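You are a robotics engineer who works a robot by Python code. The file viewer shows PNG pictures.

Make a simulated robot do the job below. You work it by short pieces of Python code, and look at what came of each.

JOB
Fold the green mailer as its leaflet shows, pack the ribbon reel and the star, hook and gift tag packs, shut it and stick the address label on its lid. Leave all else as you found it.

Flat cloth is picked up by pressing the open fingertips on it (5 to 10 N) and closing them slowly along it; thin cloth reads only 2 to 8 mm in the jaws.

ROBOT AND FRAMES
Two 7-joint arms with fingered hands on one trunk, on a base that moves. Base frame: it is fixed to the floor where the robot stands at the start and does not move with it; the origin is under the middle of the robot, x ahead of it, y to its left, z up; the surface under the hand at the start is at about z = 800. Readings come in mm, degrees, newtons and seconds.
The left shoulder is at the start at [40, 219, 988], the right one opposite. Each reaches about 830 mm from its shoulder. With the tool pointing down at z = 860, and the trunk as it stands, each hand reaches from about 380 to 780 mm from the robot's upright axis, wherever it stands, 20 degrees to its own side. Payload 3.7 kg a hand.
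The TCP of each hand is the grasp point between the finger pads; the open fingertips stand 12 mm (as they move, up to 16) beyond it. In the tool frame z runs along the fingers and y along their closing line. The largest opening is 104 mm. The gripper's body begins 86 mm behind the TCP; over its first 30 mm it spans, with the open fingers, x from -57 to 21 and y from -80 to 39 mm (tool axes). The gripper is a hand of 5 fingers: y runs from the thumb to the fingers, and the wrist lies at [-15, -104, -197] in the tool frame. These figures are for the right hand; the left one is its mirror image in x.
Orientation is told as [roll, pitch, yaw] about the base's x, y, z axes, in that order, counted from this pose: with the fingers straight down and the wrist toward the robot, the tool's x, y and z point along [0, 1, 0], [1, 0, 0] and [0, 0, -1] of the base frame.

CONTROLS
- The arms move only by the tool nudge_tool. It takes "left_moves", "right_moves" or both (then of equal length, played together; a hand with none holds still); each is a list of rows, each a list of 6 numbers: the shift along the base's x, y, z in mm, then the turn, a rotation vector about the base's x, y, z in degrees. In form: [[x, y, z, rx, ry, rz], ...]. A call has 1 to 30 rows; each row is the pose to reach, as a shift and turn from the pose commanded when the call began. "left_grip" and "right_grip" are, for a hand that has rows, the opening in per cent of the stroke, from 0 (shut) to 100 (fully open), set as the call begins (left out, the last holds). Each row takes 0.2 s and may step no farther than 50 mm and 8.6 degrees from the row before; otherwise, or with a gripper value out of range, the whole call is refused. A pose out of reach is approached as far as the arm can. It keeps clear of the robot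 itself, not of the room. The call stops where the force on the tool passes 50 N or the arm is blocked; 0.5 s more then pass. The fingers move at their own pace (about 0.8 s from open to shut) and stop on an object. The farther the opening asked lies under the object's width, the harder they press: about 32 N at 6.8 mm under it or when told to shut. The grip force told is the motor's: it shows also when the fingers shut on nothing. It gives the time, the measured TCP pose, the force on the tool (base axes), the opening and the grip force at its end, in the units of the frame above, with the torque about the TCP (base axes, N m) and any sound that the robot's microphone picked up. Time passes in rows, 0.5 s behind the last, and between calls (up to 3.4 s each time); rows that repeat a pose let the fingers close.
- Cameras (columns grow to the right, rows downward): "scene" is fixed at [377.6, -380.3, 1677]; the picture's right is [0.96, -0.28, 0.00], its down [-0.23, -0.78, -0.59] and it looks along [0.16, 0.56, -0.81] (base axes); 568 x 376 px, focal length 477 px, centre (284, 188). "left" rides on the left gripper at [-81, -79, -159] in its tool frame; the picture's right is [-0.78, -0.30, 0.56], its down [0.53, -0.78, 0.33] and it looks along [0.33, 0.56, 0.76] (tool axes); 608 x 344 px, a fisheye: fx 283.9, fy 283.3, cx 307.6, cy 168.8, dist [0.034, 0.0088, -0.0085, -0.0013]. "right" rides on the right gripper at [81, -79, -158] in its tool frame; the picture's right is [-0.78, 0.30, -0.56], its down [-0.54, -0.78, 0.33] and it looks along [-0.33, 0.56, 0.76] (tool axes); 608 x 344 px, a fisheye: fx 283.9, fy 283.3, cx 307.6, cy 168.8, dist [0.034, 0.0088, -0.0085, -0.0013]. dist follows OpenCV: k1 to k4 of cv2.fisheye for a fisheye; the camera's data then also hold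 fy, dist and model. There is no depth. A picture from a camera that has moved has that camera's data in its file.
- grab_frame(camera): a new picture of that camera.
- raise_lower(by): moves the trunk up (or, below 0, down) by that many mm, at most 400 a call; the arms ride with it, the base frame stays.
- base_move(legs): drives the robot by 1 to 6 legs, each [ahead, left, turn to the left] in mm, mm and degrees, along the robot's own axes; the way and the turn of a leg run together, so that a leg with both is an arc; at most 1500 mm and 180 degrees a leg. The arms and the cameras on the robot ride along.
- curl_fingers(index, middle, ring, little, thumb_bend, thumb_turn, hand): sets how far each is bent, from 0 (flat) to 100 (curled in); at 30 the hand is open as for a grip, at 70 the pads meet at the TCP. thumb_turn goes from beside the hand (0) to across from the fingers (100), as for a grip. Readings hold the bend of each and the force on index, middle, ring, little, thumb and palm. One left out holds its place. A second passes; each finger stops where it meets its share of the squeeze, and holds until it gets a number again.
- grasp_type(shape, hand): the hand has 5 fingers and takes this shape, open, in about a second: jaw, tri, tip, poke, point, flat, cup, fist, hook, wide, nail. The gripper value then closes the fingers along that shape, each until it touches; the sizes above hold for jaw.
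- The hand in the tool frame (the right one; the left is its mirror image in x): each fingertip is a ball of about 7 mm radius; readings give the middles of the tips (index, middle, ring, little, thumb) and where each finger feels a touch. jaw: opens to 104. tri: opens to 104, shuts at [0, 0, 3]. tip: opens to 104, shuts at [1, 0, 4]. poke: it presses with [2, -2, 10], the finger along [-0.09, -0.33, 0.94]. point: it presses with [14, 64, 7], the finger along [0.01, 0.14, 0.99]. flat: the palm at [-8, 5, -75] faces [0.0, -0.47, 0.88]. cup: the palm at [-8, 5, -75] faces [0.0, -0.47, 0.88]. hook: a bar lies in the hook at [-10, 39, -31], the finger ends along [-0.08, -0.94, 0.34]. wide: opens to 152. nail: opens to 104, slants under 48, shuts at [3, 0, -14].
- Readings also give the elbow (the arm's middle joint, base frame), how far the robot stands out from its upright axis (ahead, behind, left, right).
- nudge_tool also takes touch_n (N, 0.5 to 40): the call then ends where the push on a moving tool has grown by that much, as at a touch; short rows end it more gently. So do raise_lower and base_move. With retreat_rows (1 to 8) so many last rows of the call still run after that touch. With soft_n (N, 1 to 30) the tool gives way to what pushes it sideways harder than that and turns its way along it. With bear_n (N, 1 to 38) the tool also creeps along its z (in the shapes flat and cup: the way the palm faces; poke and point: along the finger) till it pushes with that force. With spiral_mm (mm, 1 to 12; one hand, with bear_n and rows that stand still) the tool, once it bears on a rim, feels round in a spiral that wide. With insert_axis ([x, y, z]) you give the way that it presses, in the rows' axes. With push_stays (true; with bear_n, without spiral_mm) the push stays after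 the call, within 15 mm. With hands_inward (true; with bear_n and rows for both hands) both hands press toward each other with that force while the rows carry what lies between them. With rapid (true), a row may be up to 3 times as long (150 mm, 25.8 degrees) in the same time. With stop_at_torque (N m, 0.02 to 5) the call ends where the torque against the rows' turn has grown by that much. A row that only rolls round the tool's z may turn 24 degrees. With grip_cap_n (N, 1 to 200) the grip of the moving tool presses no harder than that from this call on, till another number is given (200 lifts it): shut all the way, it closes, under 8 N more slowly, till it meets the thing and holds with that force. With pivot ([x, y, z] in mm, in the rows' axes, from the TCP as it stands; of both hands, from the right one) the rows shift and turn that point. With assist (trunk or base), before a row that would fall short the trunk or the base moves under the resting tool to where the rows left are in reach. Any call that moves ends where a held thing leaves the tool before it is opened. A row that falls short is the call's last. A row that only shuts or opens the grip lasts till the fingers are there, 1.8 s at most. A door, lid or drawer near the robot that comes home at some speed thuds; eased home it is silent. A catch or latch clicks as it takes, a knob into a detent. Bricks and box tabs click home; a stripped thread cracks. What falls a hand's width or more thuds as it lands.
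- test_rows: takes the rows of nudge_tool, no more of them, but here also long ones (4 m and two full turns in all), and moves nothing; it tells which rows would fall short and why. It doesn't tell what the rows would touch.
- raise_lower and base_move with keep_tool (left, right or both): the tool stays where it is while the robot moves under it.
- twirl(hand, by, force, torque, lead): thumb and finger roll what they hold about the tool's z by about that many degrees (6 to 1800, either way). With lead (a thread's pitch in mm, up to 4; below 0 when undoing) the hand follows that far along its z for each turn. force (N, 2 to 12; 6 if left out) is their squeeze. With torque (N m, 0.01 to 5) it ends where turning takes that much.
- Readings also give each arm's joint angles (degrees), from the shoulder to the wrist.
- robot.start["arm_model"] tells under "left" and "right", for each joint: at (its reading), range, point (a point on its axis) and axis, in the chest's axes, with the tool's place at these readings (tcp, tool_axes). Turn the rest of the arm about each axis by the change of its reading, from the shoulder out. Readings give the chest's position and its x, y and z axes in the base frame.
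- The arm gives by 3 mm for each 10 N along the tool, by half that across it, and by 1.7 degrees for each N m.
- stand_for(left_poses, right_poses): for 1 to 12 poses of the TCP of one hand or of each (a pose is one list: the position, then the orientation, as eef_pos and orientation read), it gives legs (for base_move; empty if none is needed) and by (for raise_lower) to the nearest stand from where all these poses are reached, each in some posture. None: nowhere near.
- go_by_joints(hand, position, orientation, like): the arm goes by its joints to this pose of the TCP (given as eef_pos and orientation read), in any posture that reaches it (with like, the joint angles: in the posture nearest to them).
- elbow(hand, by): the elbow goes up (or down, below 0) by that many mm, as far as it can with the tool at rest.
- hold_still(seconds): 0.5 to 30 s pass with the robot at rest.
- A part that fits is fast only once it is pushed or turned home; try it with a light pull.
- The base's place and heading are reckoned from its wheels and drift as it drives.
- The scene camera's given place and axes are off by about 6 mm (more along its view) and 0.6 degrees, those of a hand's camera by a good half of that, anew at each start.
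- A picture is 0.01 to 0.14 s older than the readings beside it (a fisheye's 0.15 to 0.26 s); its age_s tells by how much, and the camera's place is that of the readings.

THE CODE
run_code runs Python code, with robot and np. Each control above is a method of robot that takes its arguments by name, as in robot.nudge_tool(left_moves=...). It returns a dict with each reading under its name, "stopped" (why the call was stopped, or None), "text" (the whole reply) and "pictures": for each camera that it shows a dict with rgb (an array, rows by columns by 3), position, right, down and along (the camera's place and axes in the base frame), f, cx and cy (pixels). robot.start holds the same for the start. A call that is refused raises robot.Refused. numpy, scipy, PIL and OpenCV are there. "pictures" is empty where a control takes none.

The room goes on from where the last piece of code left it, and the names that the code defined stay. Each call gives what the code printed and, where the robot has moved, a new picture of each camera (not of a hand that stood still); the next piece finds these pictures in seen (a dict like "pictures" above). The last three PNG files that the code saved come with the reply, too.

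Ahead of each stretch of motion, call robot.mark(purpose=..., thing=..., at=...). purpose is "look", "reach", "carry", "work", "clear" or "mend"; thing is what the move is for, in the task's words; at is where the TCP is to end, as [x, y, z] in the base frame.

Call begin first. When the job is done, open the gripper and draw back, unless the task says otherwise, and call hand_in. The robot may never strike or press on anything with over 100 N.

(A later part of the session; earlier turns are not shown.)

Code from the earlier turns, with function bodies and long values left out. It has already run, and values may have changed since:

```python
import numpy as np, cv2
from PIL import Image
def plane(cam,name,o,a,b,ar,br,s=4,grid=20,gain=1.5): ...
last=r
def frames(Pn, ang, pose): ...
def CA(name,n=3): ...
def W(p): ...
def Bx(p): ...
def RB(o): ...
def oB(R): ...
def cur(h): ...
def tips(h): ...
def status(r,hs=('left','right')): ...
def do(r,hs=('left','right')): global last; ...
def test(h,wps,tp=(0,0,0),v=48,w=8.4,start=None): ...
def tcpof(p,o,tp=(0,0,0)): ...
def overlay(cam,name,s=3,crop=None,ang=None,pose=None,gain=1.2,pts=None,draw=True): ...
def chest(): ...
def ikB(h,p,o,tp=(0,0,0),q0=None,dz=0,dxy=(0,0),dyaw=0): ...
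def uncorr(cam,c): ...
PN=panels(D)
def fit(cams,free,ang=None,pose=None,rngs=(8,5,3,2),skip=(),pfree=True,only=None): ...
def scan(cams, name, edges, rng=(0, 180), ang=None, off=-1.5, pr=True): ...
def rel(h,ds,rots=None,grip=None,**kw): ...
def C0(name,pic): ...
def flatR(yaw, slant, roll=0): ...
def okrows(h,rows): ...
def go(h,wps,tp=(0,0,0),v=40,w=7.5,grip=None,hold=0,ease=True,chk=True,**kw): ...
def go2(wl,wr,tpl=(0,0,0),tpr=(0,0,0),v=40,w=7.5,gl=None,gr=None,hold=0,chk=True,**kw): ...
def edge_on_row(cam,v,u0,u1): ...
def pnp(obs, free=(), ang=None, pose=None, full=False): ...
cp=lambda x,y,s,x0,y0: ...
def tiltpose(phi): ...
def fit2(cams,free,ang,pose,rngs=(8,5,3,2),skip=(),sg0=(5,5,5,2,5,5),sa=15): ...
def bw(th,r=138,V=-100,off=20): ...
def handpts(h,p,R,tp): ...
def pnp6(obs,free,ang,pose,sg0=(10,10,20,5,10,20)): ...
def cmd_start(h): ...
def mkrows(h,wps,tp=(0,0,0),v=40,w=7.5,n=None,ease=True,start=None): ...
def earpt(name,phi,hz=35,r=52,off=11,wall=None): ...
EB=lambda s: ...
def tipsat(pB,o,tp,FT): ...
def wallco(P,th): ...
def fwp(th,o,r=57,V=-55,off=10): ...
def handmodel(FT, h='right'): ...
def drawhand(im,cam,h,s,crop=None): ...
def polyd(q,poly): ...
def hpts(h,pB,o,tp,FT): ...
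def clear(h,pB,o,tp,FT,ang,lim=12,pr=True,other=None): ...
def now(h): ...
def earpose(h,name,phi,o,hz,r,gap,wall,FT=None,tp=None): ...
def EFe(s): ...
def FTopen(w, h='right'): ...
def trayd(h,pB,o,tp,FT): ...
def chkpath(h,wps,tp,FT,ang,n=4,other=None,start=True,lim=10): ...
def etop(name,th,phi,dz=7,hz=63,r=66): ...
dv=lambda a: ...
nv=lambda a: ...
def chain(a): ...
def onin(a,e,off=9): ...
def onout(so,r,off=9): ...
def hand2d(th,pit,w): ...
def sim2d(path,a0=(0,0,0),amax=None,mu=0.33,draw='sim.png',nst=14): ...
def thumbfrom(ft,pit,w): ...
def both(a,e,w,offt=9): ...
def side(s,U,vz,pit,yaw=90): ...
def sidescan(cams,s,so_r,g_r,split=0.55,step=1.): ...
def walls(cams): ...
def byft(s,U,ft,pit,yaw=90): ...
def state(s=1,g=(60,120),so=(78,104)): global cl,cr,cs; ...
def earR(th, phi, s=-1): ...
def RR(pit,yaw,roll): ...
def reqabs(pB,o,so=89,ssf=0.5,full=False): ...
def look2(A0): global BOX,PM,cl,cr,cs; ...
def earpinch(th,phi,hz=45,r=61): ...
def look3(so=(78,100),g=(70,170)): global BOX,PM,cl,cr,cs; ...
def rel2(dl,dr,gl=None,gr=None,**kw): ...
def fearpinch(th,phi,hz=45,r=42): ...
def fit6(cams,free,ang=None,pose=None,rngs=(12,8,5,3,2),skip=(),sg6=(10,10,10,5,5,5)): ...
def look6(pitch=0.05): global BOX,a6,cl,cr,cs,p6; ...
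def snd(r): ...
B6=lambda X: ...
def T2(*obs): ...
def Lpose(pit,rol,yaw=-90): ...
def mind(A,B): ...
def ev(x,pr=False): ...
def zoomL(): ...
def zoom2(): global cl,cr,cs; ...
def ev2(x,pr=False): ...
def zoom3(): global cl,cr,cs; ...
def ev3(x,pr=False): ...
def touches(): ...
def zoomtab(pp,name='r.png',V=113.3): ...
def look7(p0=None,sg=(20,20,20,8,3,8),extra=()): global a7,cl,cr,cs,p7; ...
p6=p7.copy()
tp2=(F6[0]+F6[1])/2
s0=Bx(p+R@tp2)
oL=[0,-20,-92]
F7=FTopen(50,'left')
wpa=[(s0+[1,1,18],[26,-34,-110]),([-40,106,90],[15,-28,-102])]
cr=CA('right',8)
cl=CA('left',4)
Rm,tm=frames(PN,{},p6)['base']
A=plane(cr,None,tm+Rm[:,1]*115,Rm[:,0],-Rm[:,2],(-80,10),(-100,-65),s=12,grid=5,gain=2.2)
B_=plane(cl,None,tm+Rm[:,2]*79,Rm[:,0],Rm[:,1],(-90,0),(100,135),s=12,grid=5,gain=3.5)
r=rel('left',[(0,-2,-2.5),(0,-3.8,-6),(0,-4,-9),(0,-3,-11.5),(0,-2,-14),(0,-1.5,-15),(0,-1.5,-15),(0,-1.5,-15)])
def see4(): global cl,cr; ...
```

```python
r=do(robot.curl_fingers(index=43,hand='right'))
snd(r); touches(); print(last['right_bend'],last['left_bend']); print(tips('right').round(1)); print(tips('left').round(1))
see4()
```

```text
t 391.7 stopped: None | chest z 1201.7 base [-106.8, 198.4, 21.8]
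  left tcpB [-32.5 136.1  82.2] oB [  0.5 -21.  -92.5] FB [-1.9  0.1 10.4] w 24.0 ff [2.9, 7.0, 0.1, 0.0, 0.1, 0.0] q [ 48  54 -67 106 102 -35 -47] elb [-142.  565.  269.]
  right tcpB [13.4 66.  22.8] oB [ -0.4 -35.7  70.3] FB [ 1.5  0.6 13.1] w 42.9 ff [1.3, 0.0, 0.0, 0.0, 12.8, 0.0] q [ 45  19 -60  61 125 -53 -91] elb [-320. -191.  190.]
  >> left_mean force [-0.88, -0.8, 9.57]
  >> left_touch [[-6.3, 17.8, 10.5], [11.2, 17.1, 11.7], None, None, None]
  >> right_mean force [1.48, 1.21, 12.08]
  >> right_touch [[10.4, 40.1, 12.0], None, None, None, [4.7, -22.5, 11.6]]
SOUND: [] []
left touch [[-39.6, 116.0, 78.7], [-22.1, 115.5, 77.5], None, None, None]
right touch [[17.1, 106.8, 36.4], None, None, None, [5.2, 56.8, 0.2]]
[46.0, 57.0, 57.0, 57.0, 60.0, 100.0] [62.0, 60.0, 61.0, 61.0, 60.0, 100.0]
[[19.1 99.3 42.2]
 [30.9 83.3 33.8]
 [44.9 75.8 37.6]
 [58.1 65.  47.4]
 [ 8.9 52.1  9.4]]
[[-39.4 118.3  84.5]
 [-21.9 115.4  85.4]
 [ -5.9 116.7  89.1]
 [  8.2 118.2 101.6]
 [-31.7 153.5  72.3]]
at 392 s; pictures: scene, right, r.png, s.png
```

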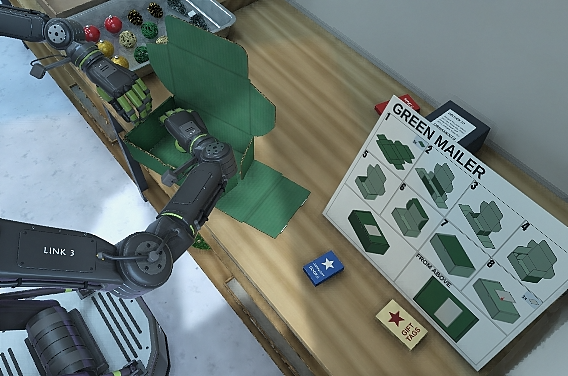

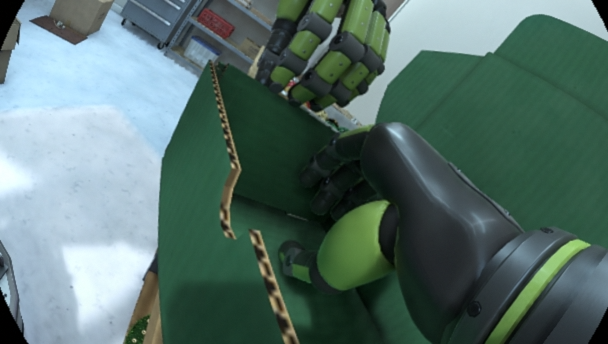

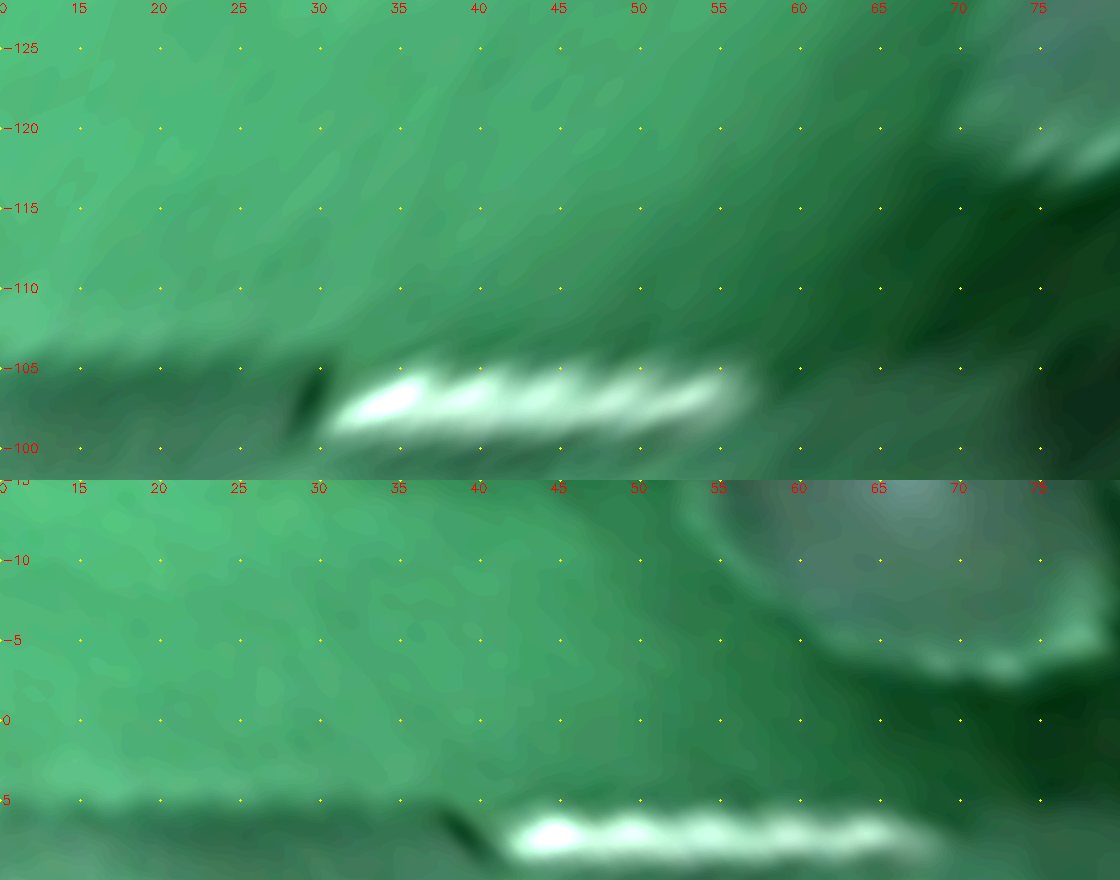

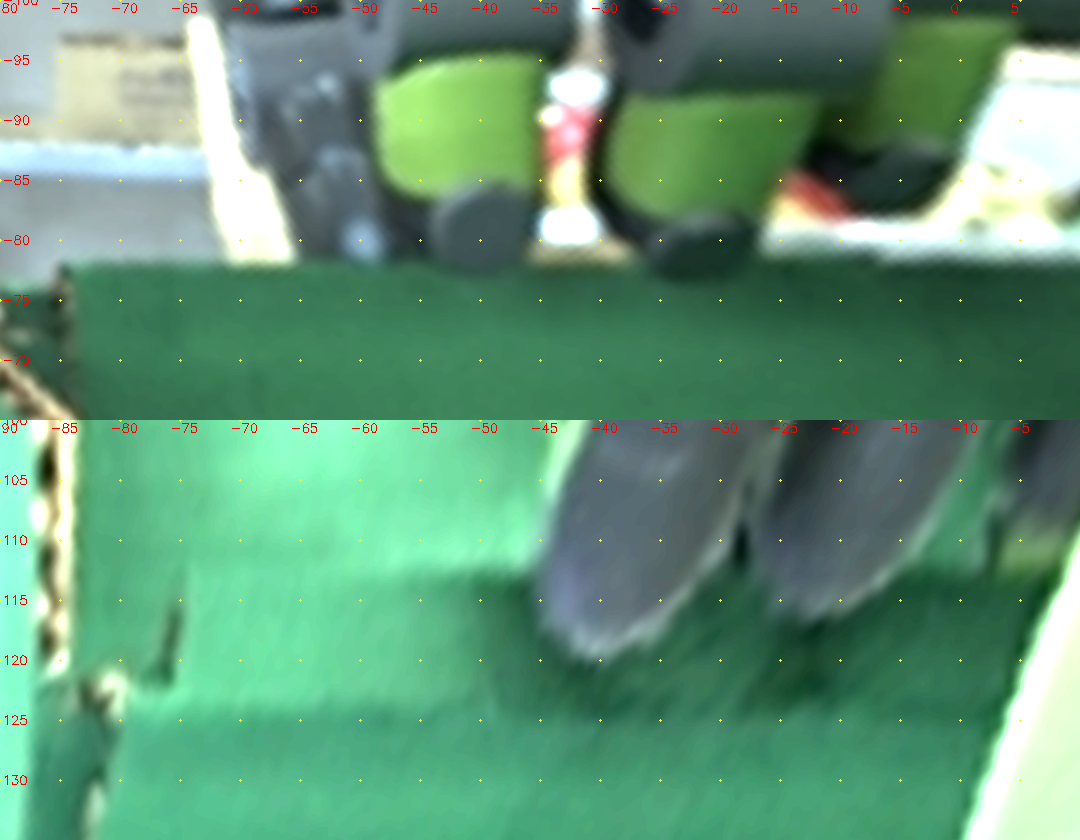

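```python
r=rel('left',[(0,0.5,-2),(0,1.2,-4.5),(0,2,-7),(0,2.5,-9),(0,2.5,-9),(0,2.5,-9)])
snd(r); status(last,('right',)); touches(); print(tips('left').round(1))
see4()
```

```text
t 393.4 stopped: None | chest z 1201.0 base [-106.8, 198.4, 21.8]
  left tcpB [-33.6 135.5  80.3] oB [  0.8 -21.7 -92.5] FB [-1.3 -1.  19.1] w 24.5 ff [10.9, 9.1, 0.0, 0.0, 0.1, 0.0] q [ 46  54 -66 106 103 -35 -49] elb [-141.  566.  267.]
  >> left_mean force [-0.82, -1.16, 18.85]
  >> left_touch [[-5.9, 20.0, 9.8], [11.0, 17.3, 9.9], None, None, None]
  >> right_mean force [1.2, 2.16, 12.05]
  >> right_touch [[9.7, 41.1, 12.0], None, None, None, [3.7, -21.3, 12.5]]
  >> left joints allow a turn about the tool's z of [160.0, -10.0]
SOUND: [] []
t 393.4 stopped: None | chest z 1201.0 base [-106.8, 198.4, 21.8]
  right tcpB [13.2 66.2 23. ] oB [ -0.5 -35.7  70.3] FB [ 2.6  0.6 11.5] w 43.7 ff [0.9, 0.0, 0.0, 0.0, 12.3, 0.0] q [ 45  19 -60  61 125 -52 -91] elb [-320. -191.  190.]
  >> left_mean force [-0.82, -1.16, 18.85]
  >> left_touch [[-5.9, 20.0, 9.8], [11.0, 17.3, 9.9], None, None, None]
  >> right_mean force [1.2, 2.16, 12.05]
  >> right_touch [[9.7, 41.1, 12.0], None, None, None, [3.7, -21.3, 12.5]]
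  >> left joints allow a turn about the tool's z of [160.0, -10.0]
left touch [[-40.3, 113.6, 78.5], [-23.3, 115.4, 77.6], None, None, None]
right touch [[17.8, 107.5, 37.2], None, None, None, [6.4, 58.0, 0.4]]
[[-40.5 116.7  83.8]
 [-23.1 114.2  84.6]
 [ -7.  116.3  87.6]
 [  7.1 118.  100.1]
 [-32.8 152.8  70.2]]
at 393 s; pictures: scene, r.png, s.png
```

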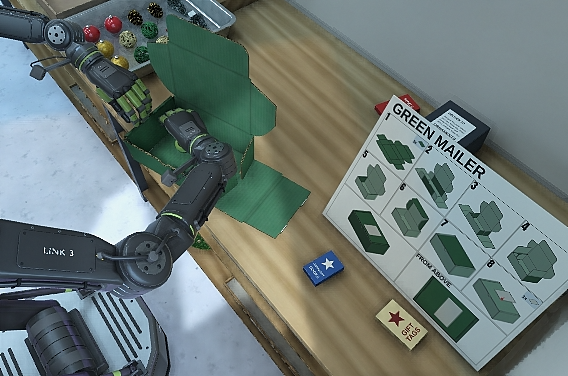

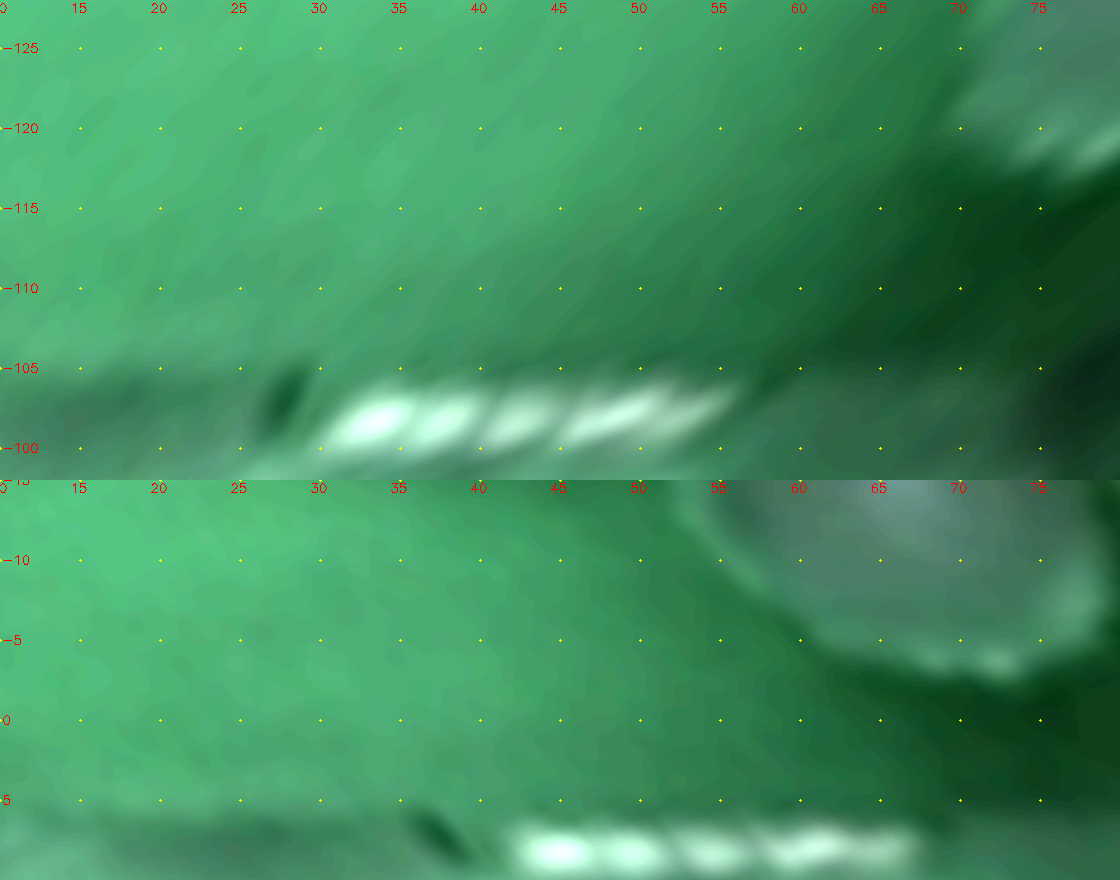

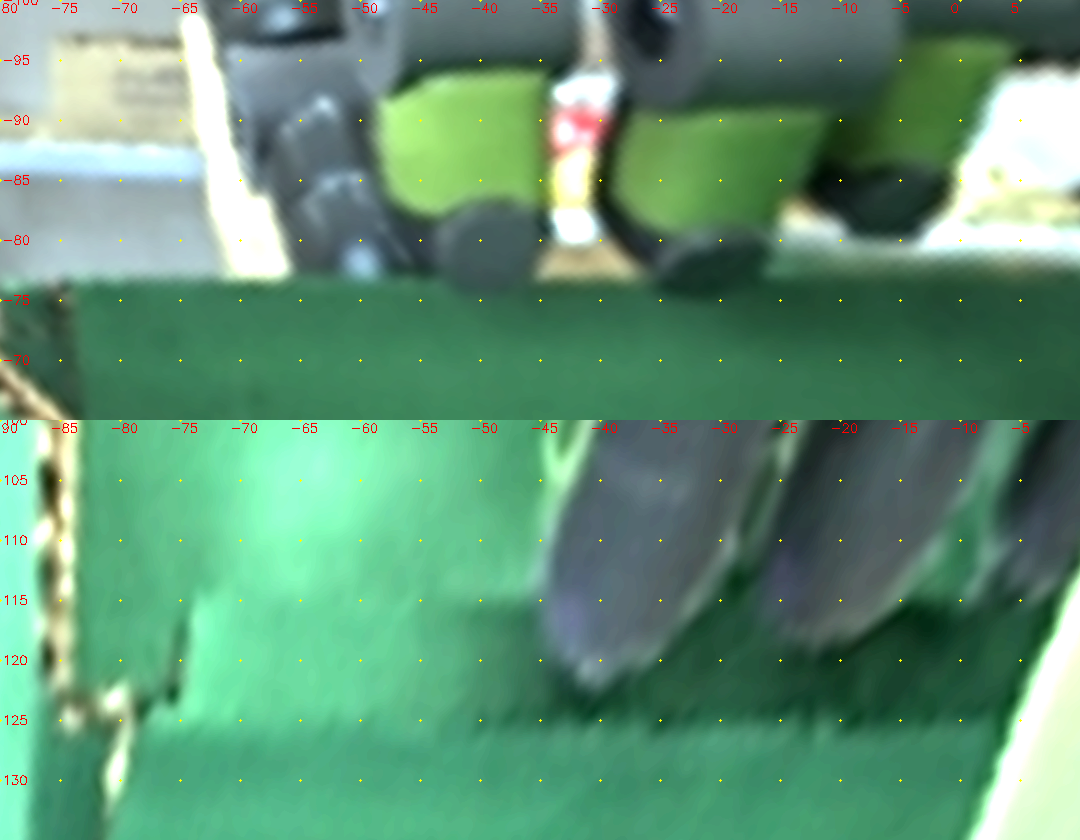

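```python
r=do(robot.curl_fingers(index=41,hand='right'))
snd(r); touches(); print(last['right_bend'],last['left_bend']); print(tips('right').round(1)); print(tips('left').round(1))
see4()
```

```text
t 394.5 stopped: None | chest z 1201.0 base [-106.8, 198.3, 21.8]
  left tcpB [-32.4 134.8  81.5] oB [  0.8 -21.8 -92.6] FB [-2.6  0.3 19.5] w 24.5 ff [10.5, 10.1, 0.1, 0.1, 0.0, 0.0] q [ 46  54 -66 106 103 -35 -49] elb [-141.  566.  267.]
  right tcpB [11.2 61.1 16.4] oB [ -0.3 -35.6  69.9] FB [ 0.7 -5.4  4.1] w 43.9 ff [7.2, 0.0, 0.1, 0.0, 4.3, 0.1] q [ 45  20 -60  60 125 -53 -92] elb [-322. -190.  188.]
  >> left_mean force [-0.95, -1.15, 19.8]
  >> left_touch [[-6.1, 18.3, 9.9], [10.9, 17.4, 10.1], None, None, None]
  >> right_mean force [2.73, -2.63, 6.38]
  >> right_touch [[9.5, 48.6, 11.0], None, None, None, [4.0, -15.0, 9.0]]
SOUND: [] []
left touch [[-39.3, 114.4, 79.0], [-22.3, 114.5, 78.7], None, None, None]
right touch [[18.2, 107.5, 35.7], None, None, None, [5.1, 55.9, 0.3]]
[41.0, 57.0, 57.0, 57.0, 61.0, 100.0] [61.0, 61.0, 61.0, 61.0, 60.0, 100.0]
[[19.1 99.7 39.7]
 [28.8 78.3 27.3]
 [42.8 70.6 31.1]
 [55.9 59.8 41. ]
 [ 7.  51.4  7.2]]
[[-39.4 116.2  85. ]
 [-21.9 115.   84.9]
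 [ -5.8 115.5  88.8]
 [  8.3 117.3 101.3]
 [-31.6 152.   71.4]]
at 395 s; pictures: scene, right, r.png, s.png
```

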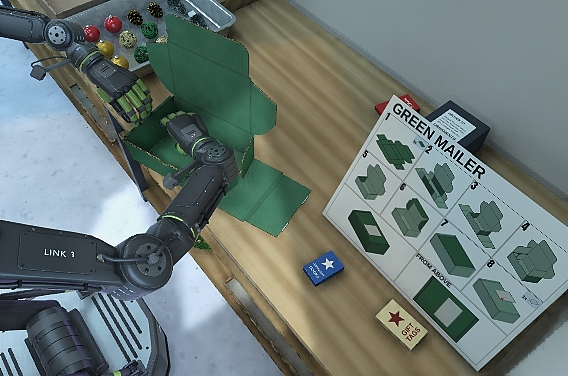

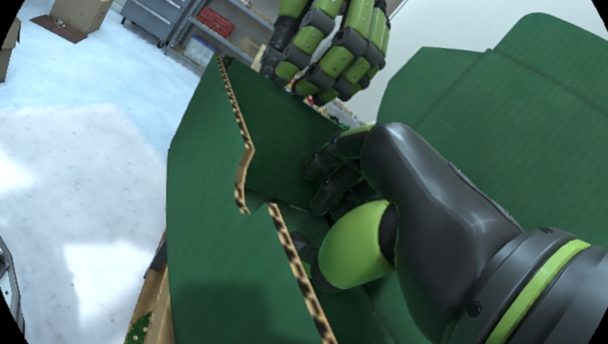

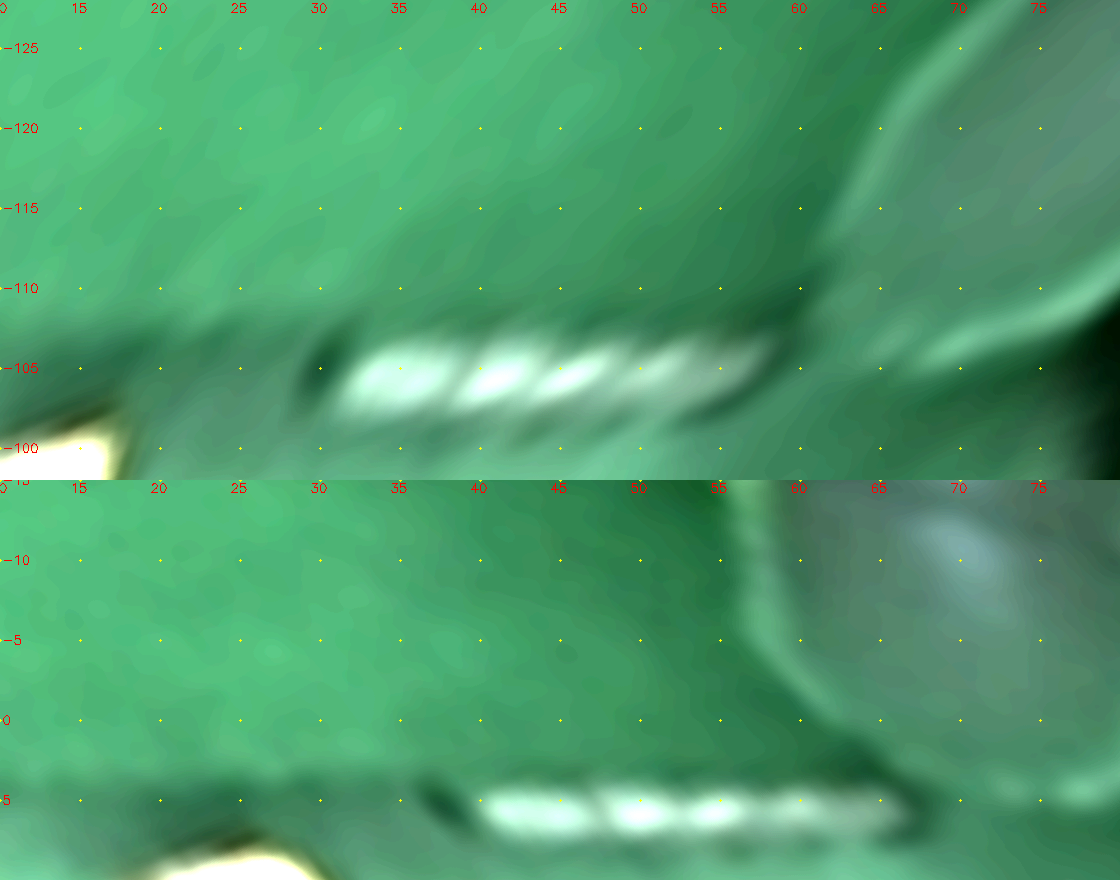

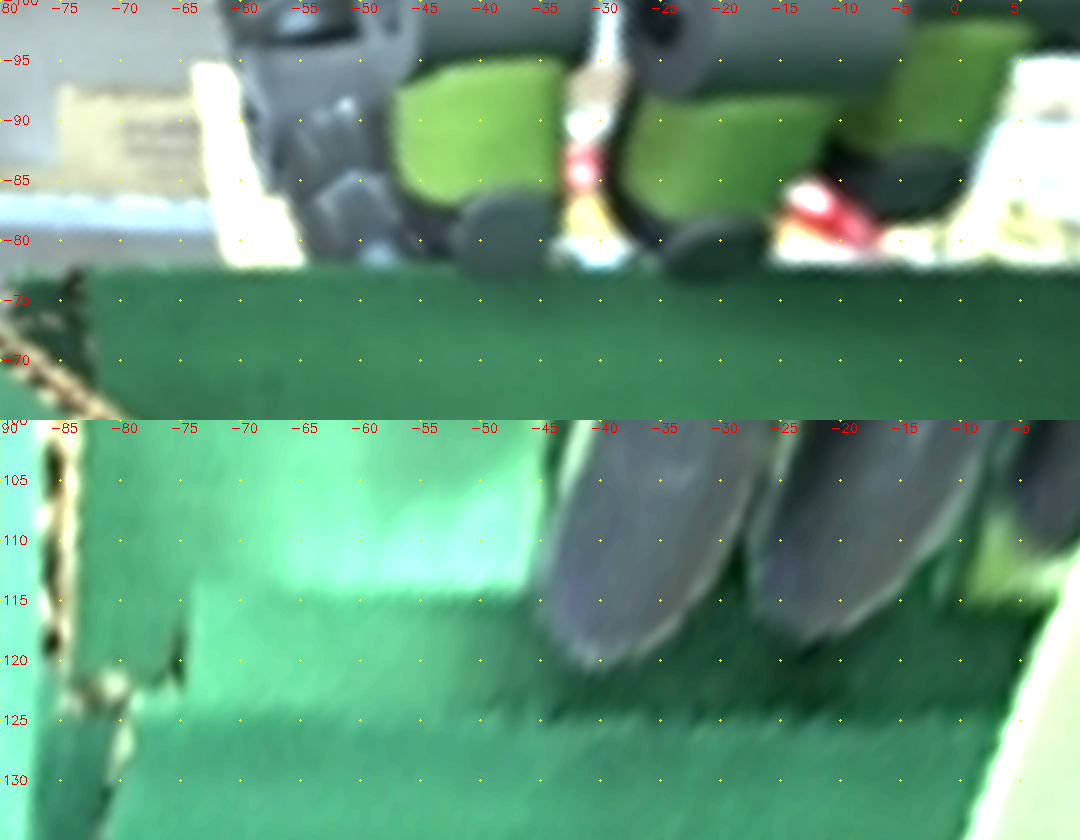

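```python
r=do(robot.curl_fingers(index=39,thumb_bend=55,hand='right'))
snd(r); touches(); print(last['right_bend'],last['left_bend']); print(tips('right').round(1)); print(tips('left').round(1))
see4()
```

```text
t 395.8 stopped: None | chest z 1200.9 base [-106.8, 198.4, 21.8]
  left tcpB [-32.3 134.9  81.1] oB [  1.1 -21.7 -92.5] FB [-0.9 -1.6 20.1] w 26.2 ff [0.0, 19.9, 0.1, 0.1, 0.1, 0.1] q [ 46  54 -66 106 102 -35 -49] elb [-142.  564.  264.]
  right tcpB [11.3 62.5 15.4] oB [ -0.2 -35.3  70. ] FB [-0.9 -4.9  2.5] w 47.0 ff [4.2, 0.0, 0.0, 0.0, 1.4, 0.1] q [ 45  19 -60  60 125 -53 -92] elb [-320. -192.  190.]
  >> left_mean force [-0.47, -1.1, 19.6]
  >> left_touch [None, [9.2, 15.8, 9.6], None, None, None]
  >> right_mean force [3.04, -3.58, 6.63]
  >> right_touch [[10.0, 51.7, 9.4], None, None, None, [3.6, -13.9, 8.5]]
SOUND: [] []
left touch [None, [-23.8, 116.3, 78.2], None, None, None]
right touch [[18.3, 110.6, 37.6], None, None, None, [5.8, 57.6, 0.4]]
[39.0, 57.0, 57.0, 57.0, 58.0, 100.0] [58.0, 62.0, 61.0, 61.0, 60.0, 100.0]
[[ 19.3 102.5  40.5]
 [ 28.9  79.7  26.2]
 [ 42.9  72.1  30. ]
 [ 56.1  61.4  39.8]
 [  7.5  52.1   9. ]]
[[-39.5 114.   84.9]
 [-23.6 116.3  85.7]
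 [ -5.7 115.7  88.5]
 [  8.3 117.5 101.1]
 [-31.5 152.1  71. ]]
at 396 s; pictures: scene, right, r.png, s.png
```

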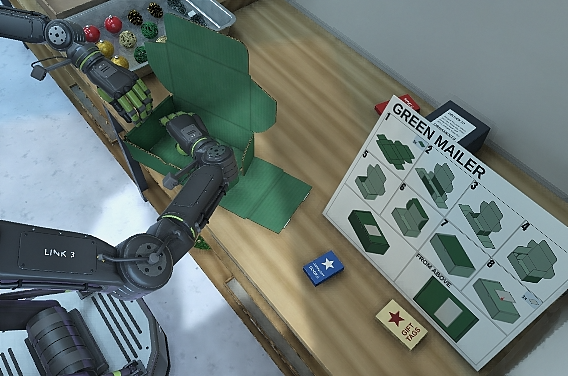

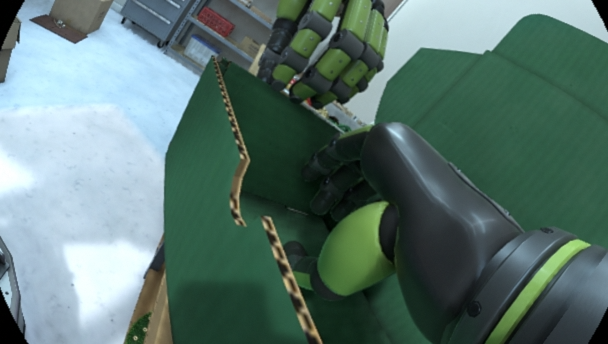

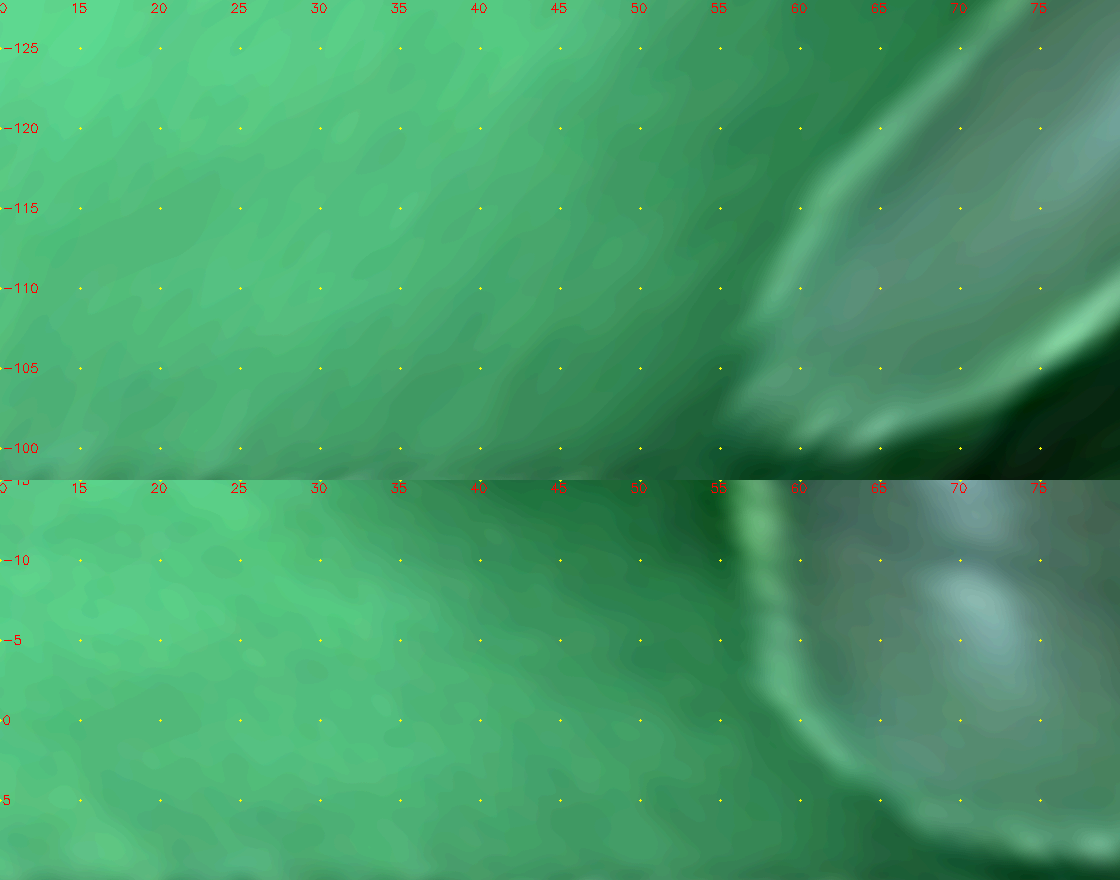

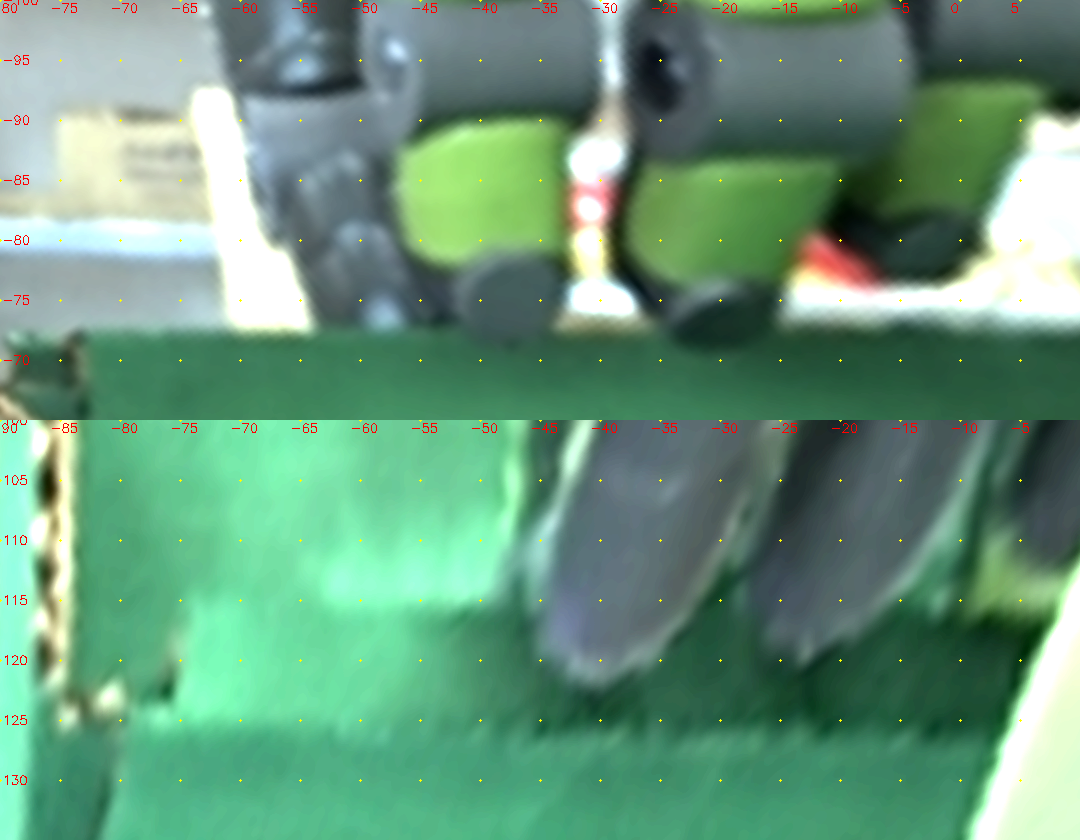

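```python
g=robot.grab_frame(camera='right'); print(g['text'])
see4()
overlay(cr,'l.png',s=2,gain=1.8,pose=p6)
```

```text
taken
at 396 s; pictures: r.png, s.png, l.png
```

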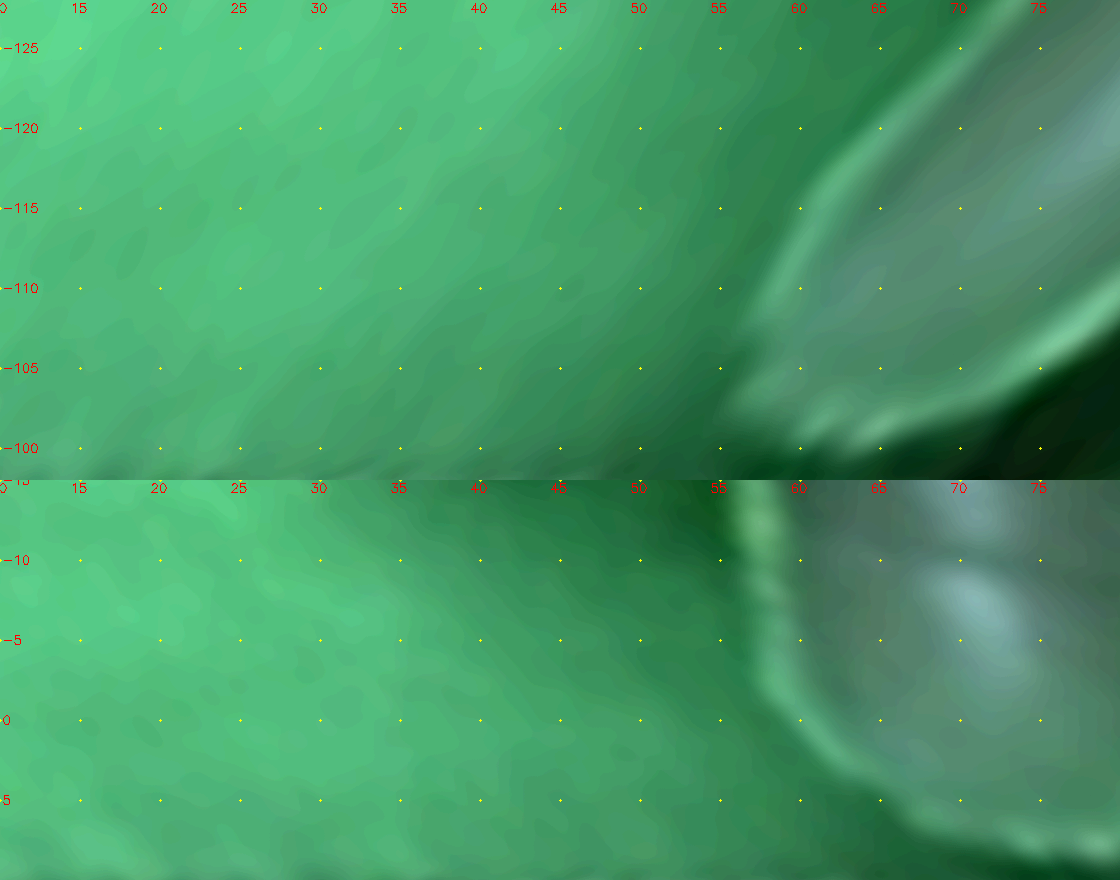

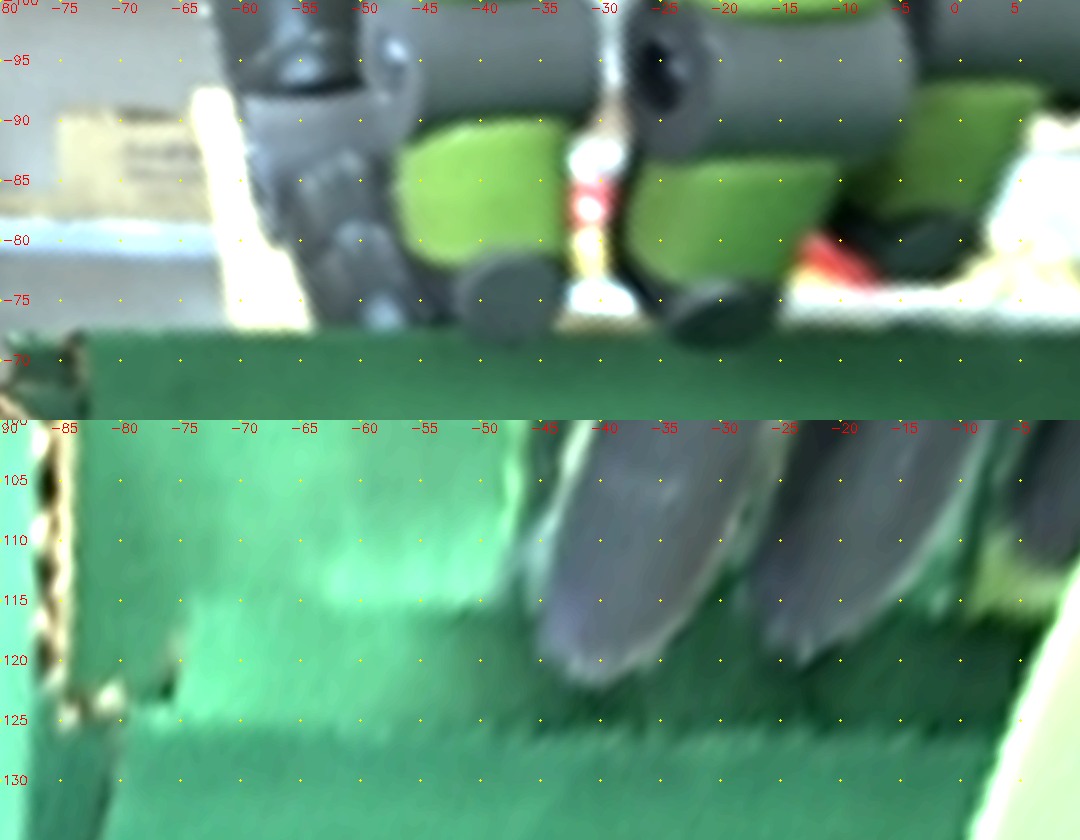

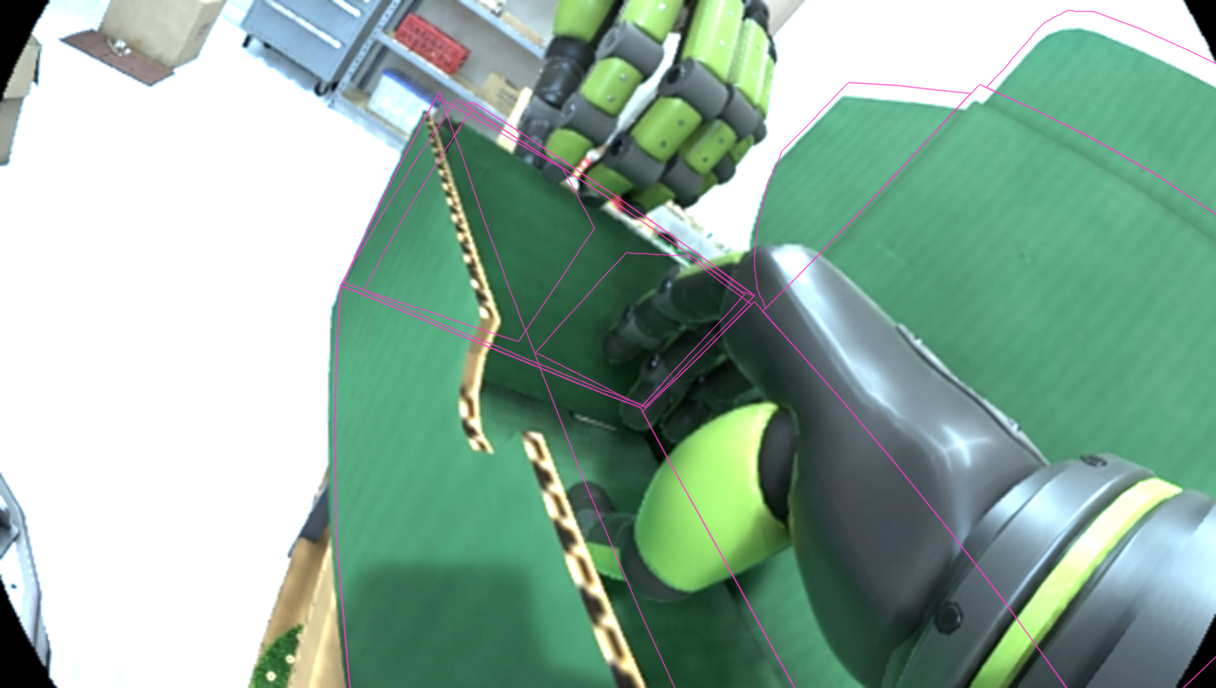

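```python
r=do(robot.hold_still(seconds=0.5))
snd(r); touches(); print(last['right_bend'],last['left_bend']); print(tips('right').round(1)); print(tips('left').round(1))
see4()
overlay(cr,'l.png',s=2,gain=1.8,pose=p6)
```

```text
t 396.3 stopped: None | chest z 1201.1 base [-106.8, 198.4, 21.8]
  left tcpB [-32.9 136.   81.1] oB [  1.1 -21.6 -92.5] FB [-0.3 -3.6 17.7] w 25.1 ff [0.8, 17.8, 0.0, 0.0, 0.1, 0.0] q [ 46  54 -67 106 102 -35 -49] elb [-142.  564.  264.]
  right tcpB [12.1 65.7 19.9] oB [ -0.2 -35.8  69.9] FB [ 2.6  0.8 11.3] w 47.7 ff [3.2, 0.0, 0.0, 0.0, 9.5, 0.0] q [ 45  19 -60  60 125 -53 -92] elb [-320. -189.  185.]
  >> left_mean force [0.88, -2.6, 18.82]
  >> left_touch [[-5.3, 17.6, 9.0], [10.1, 15.3, 9.5], None, None, None]
  >> right_mean force [2.11, -0.94, 4.68]
  >> right_touch [[9.8, 48.5, 12.6], None, None, None, [1.9, -19.2, 10.2]]
SOUND: [] []
left touch [[-38.9, 116.6, 79.1], [-23.4, 117.9, 78.1], None, None, None]
right touch [[19.0, 112.9, 38.0], None, None, None, [7.1, 57.3, 0.4]]
[41.0, 57.0, 57.0, 57.0, 58.0, 100.0] [59.0, 62.0, 61.0, 61.0, 60.0, 100.0]
[[ 19.6 104.1  41.6]
 [ 29.7  82.9  30.9]
 [ 43.7  75.2  34.7]
 [ 56.8  64.4  44.4]
 [  7.4  52.5   8.8]]
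[[-39.9 115.6  84.9]
 [-22.5 117.8  85. ]
 [ -6.3 116.8  88.5]
 [  7.7 118.6 101.1]
 [-32.1 153.3  71. ]]
at 396 s; pictures: scene, right, r.png, s.png, l.png
```

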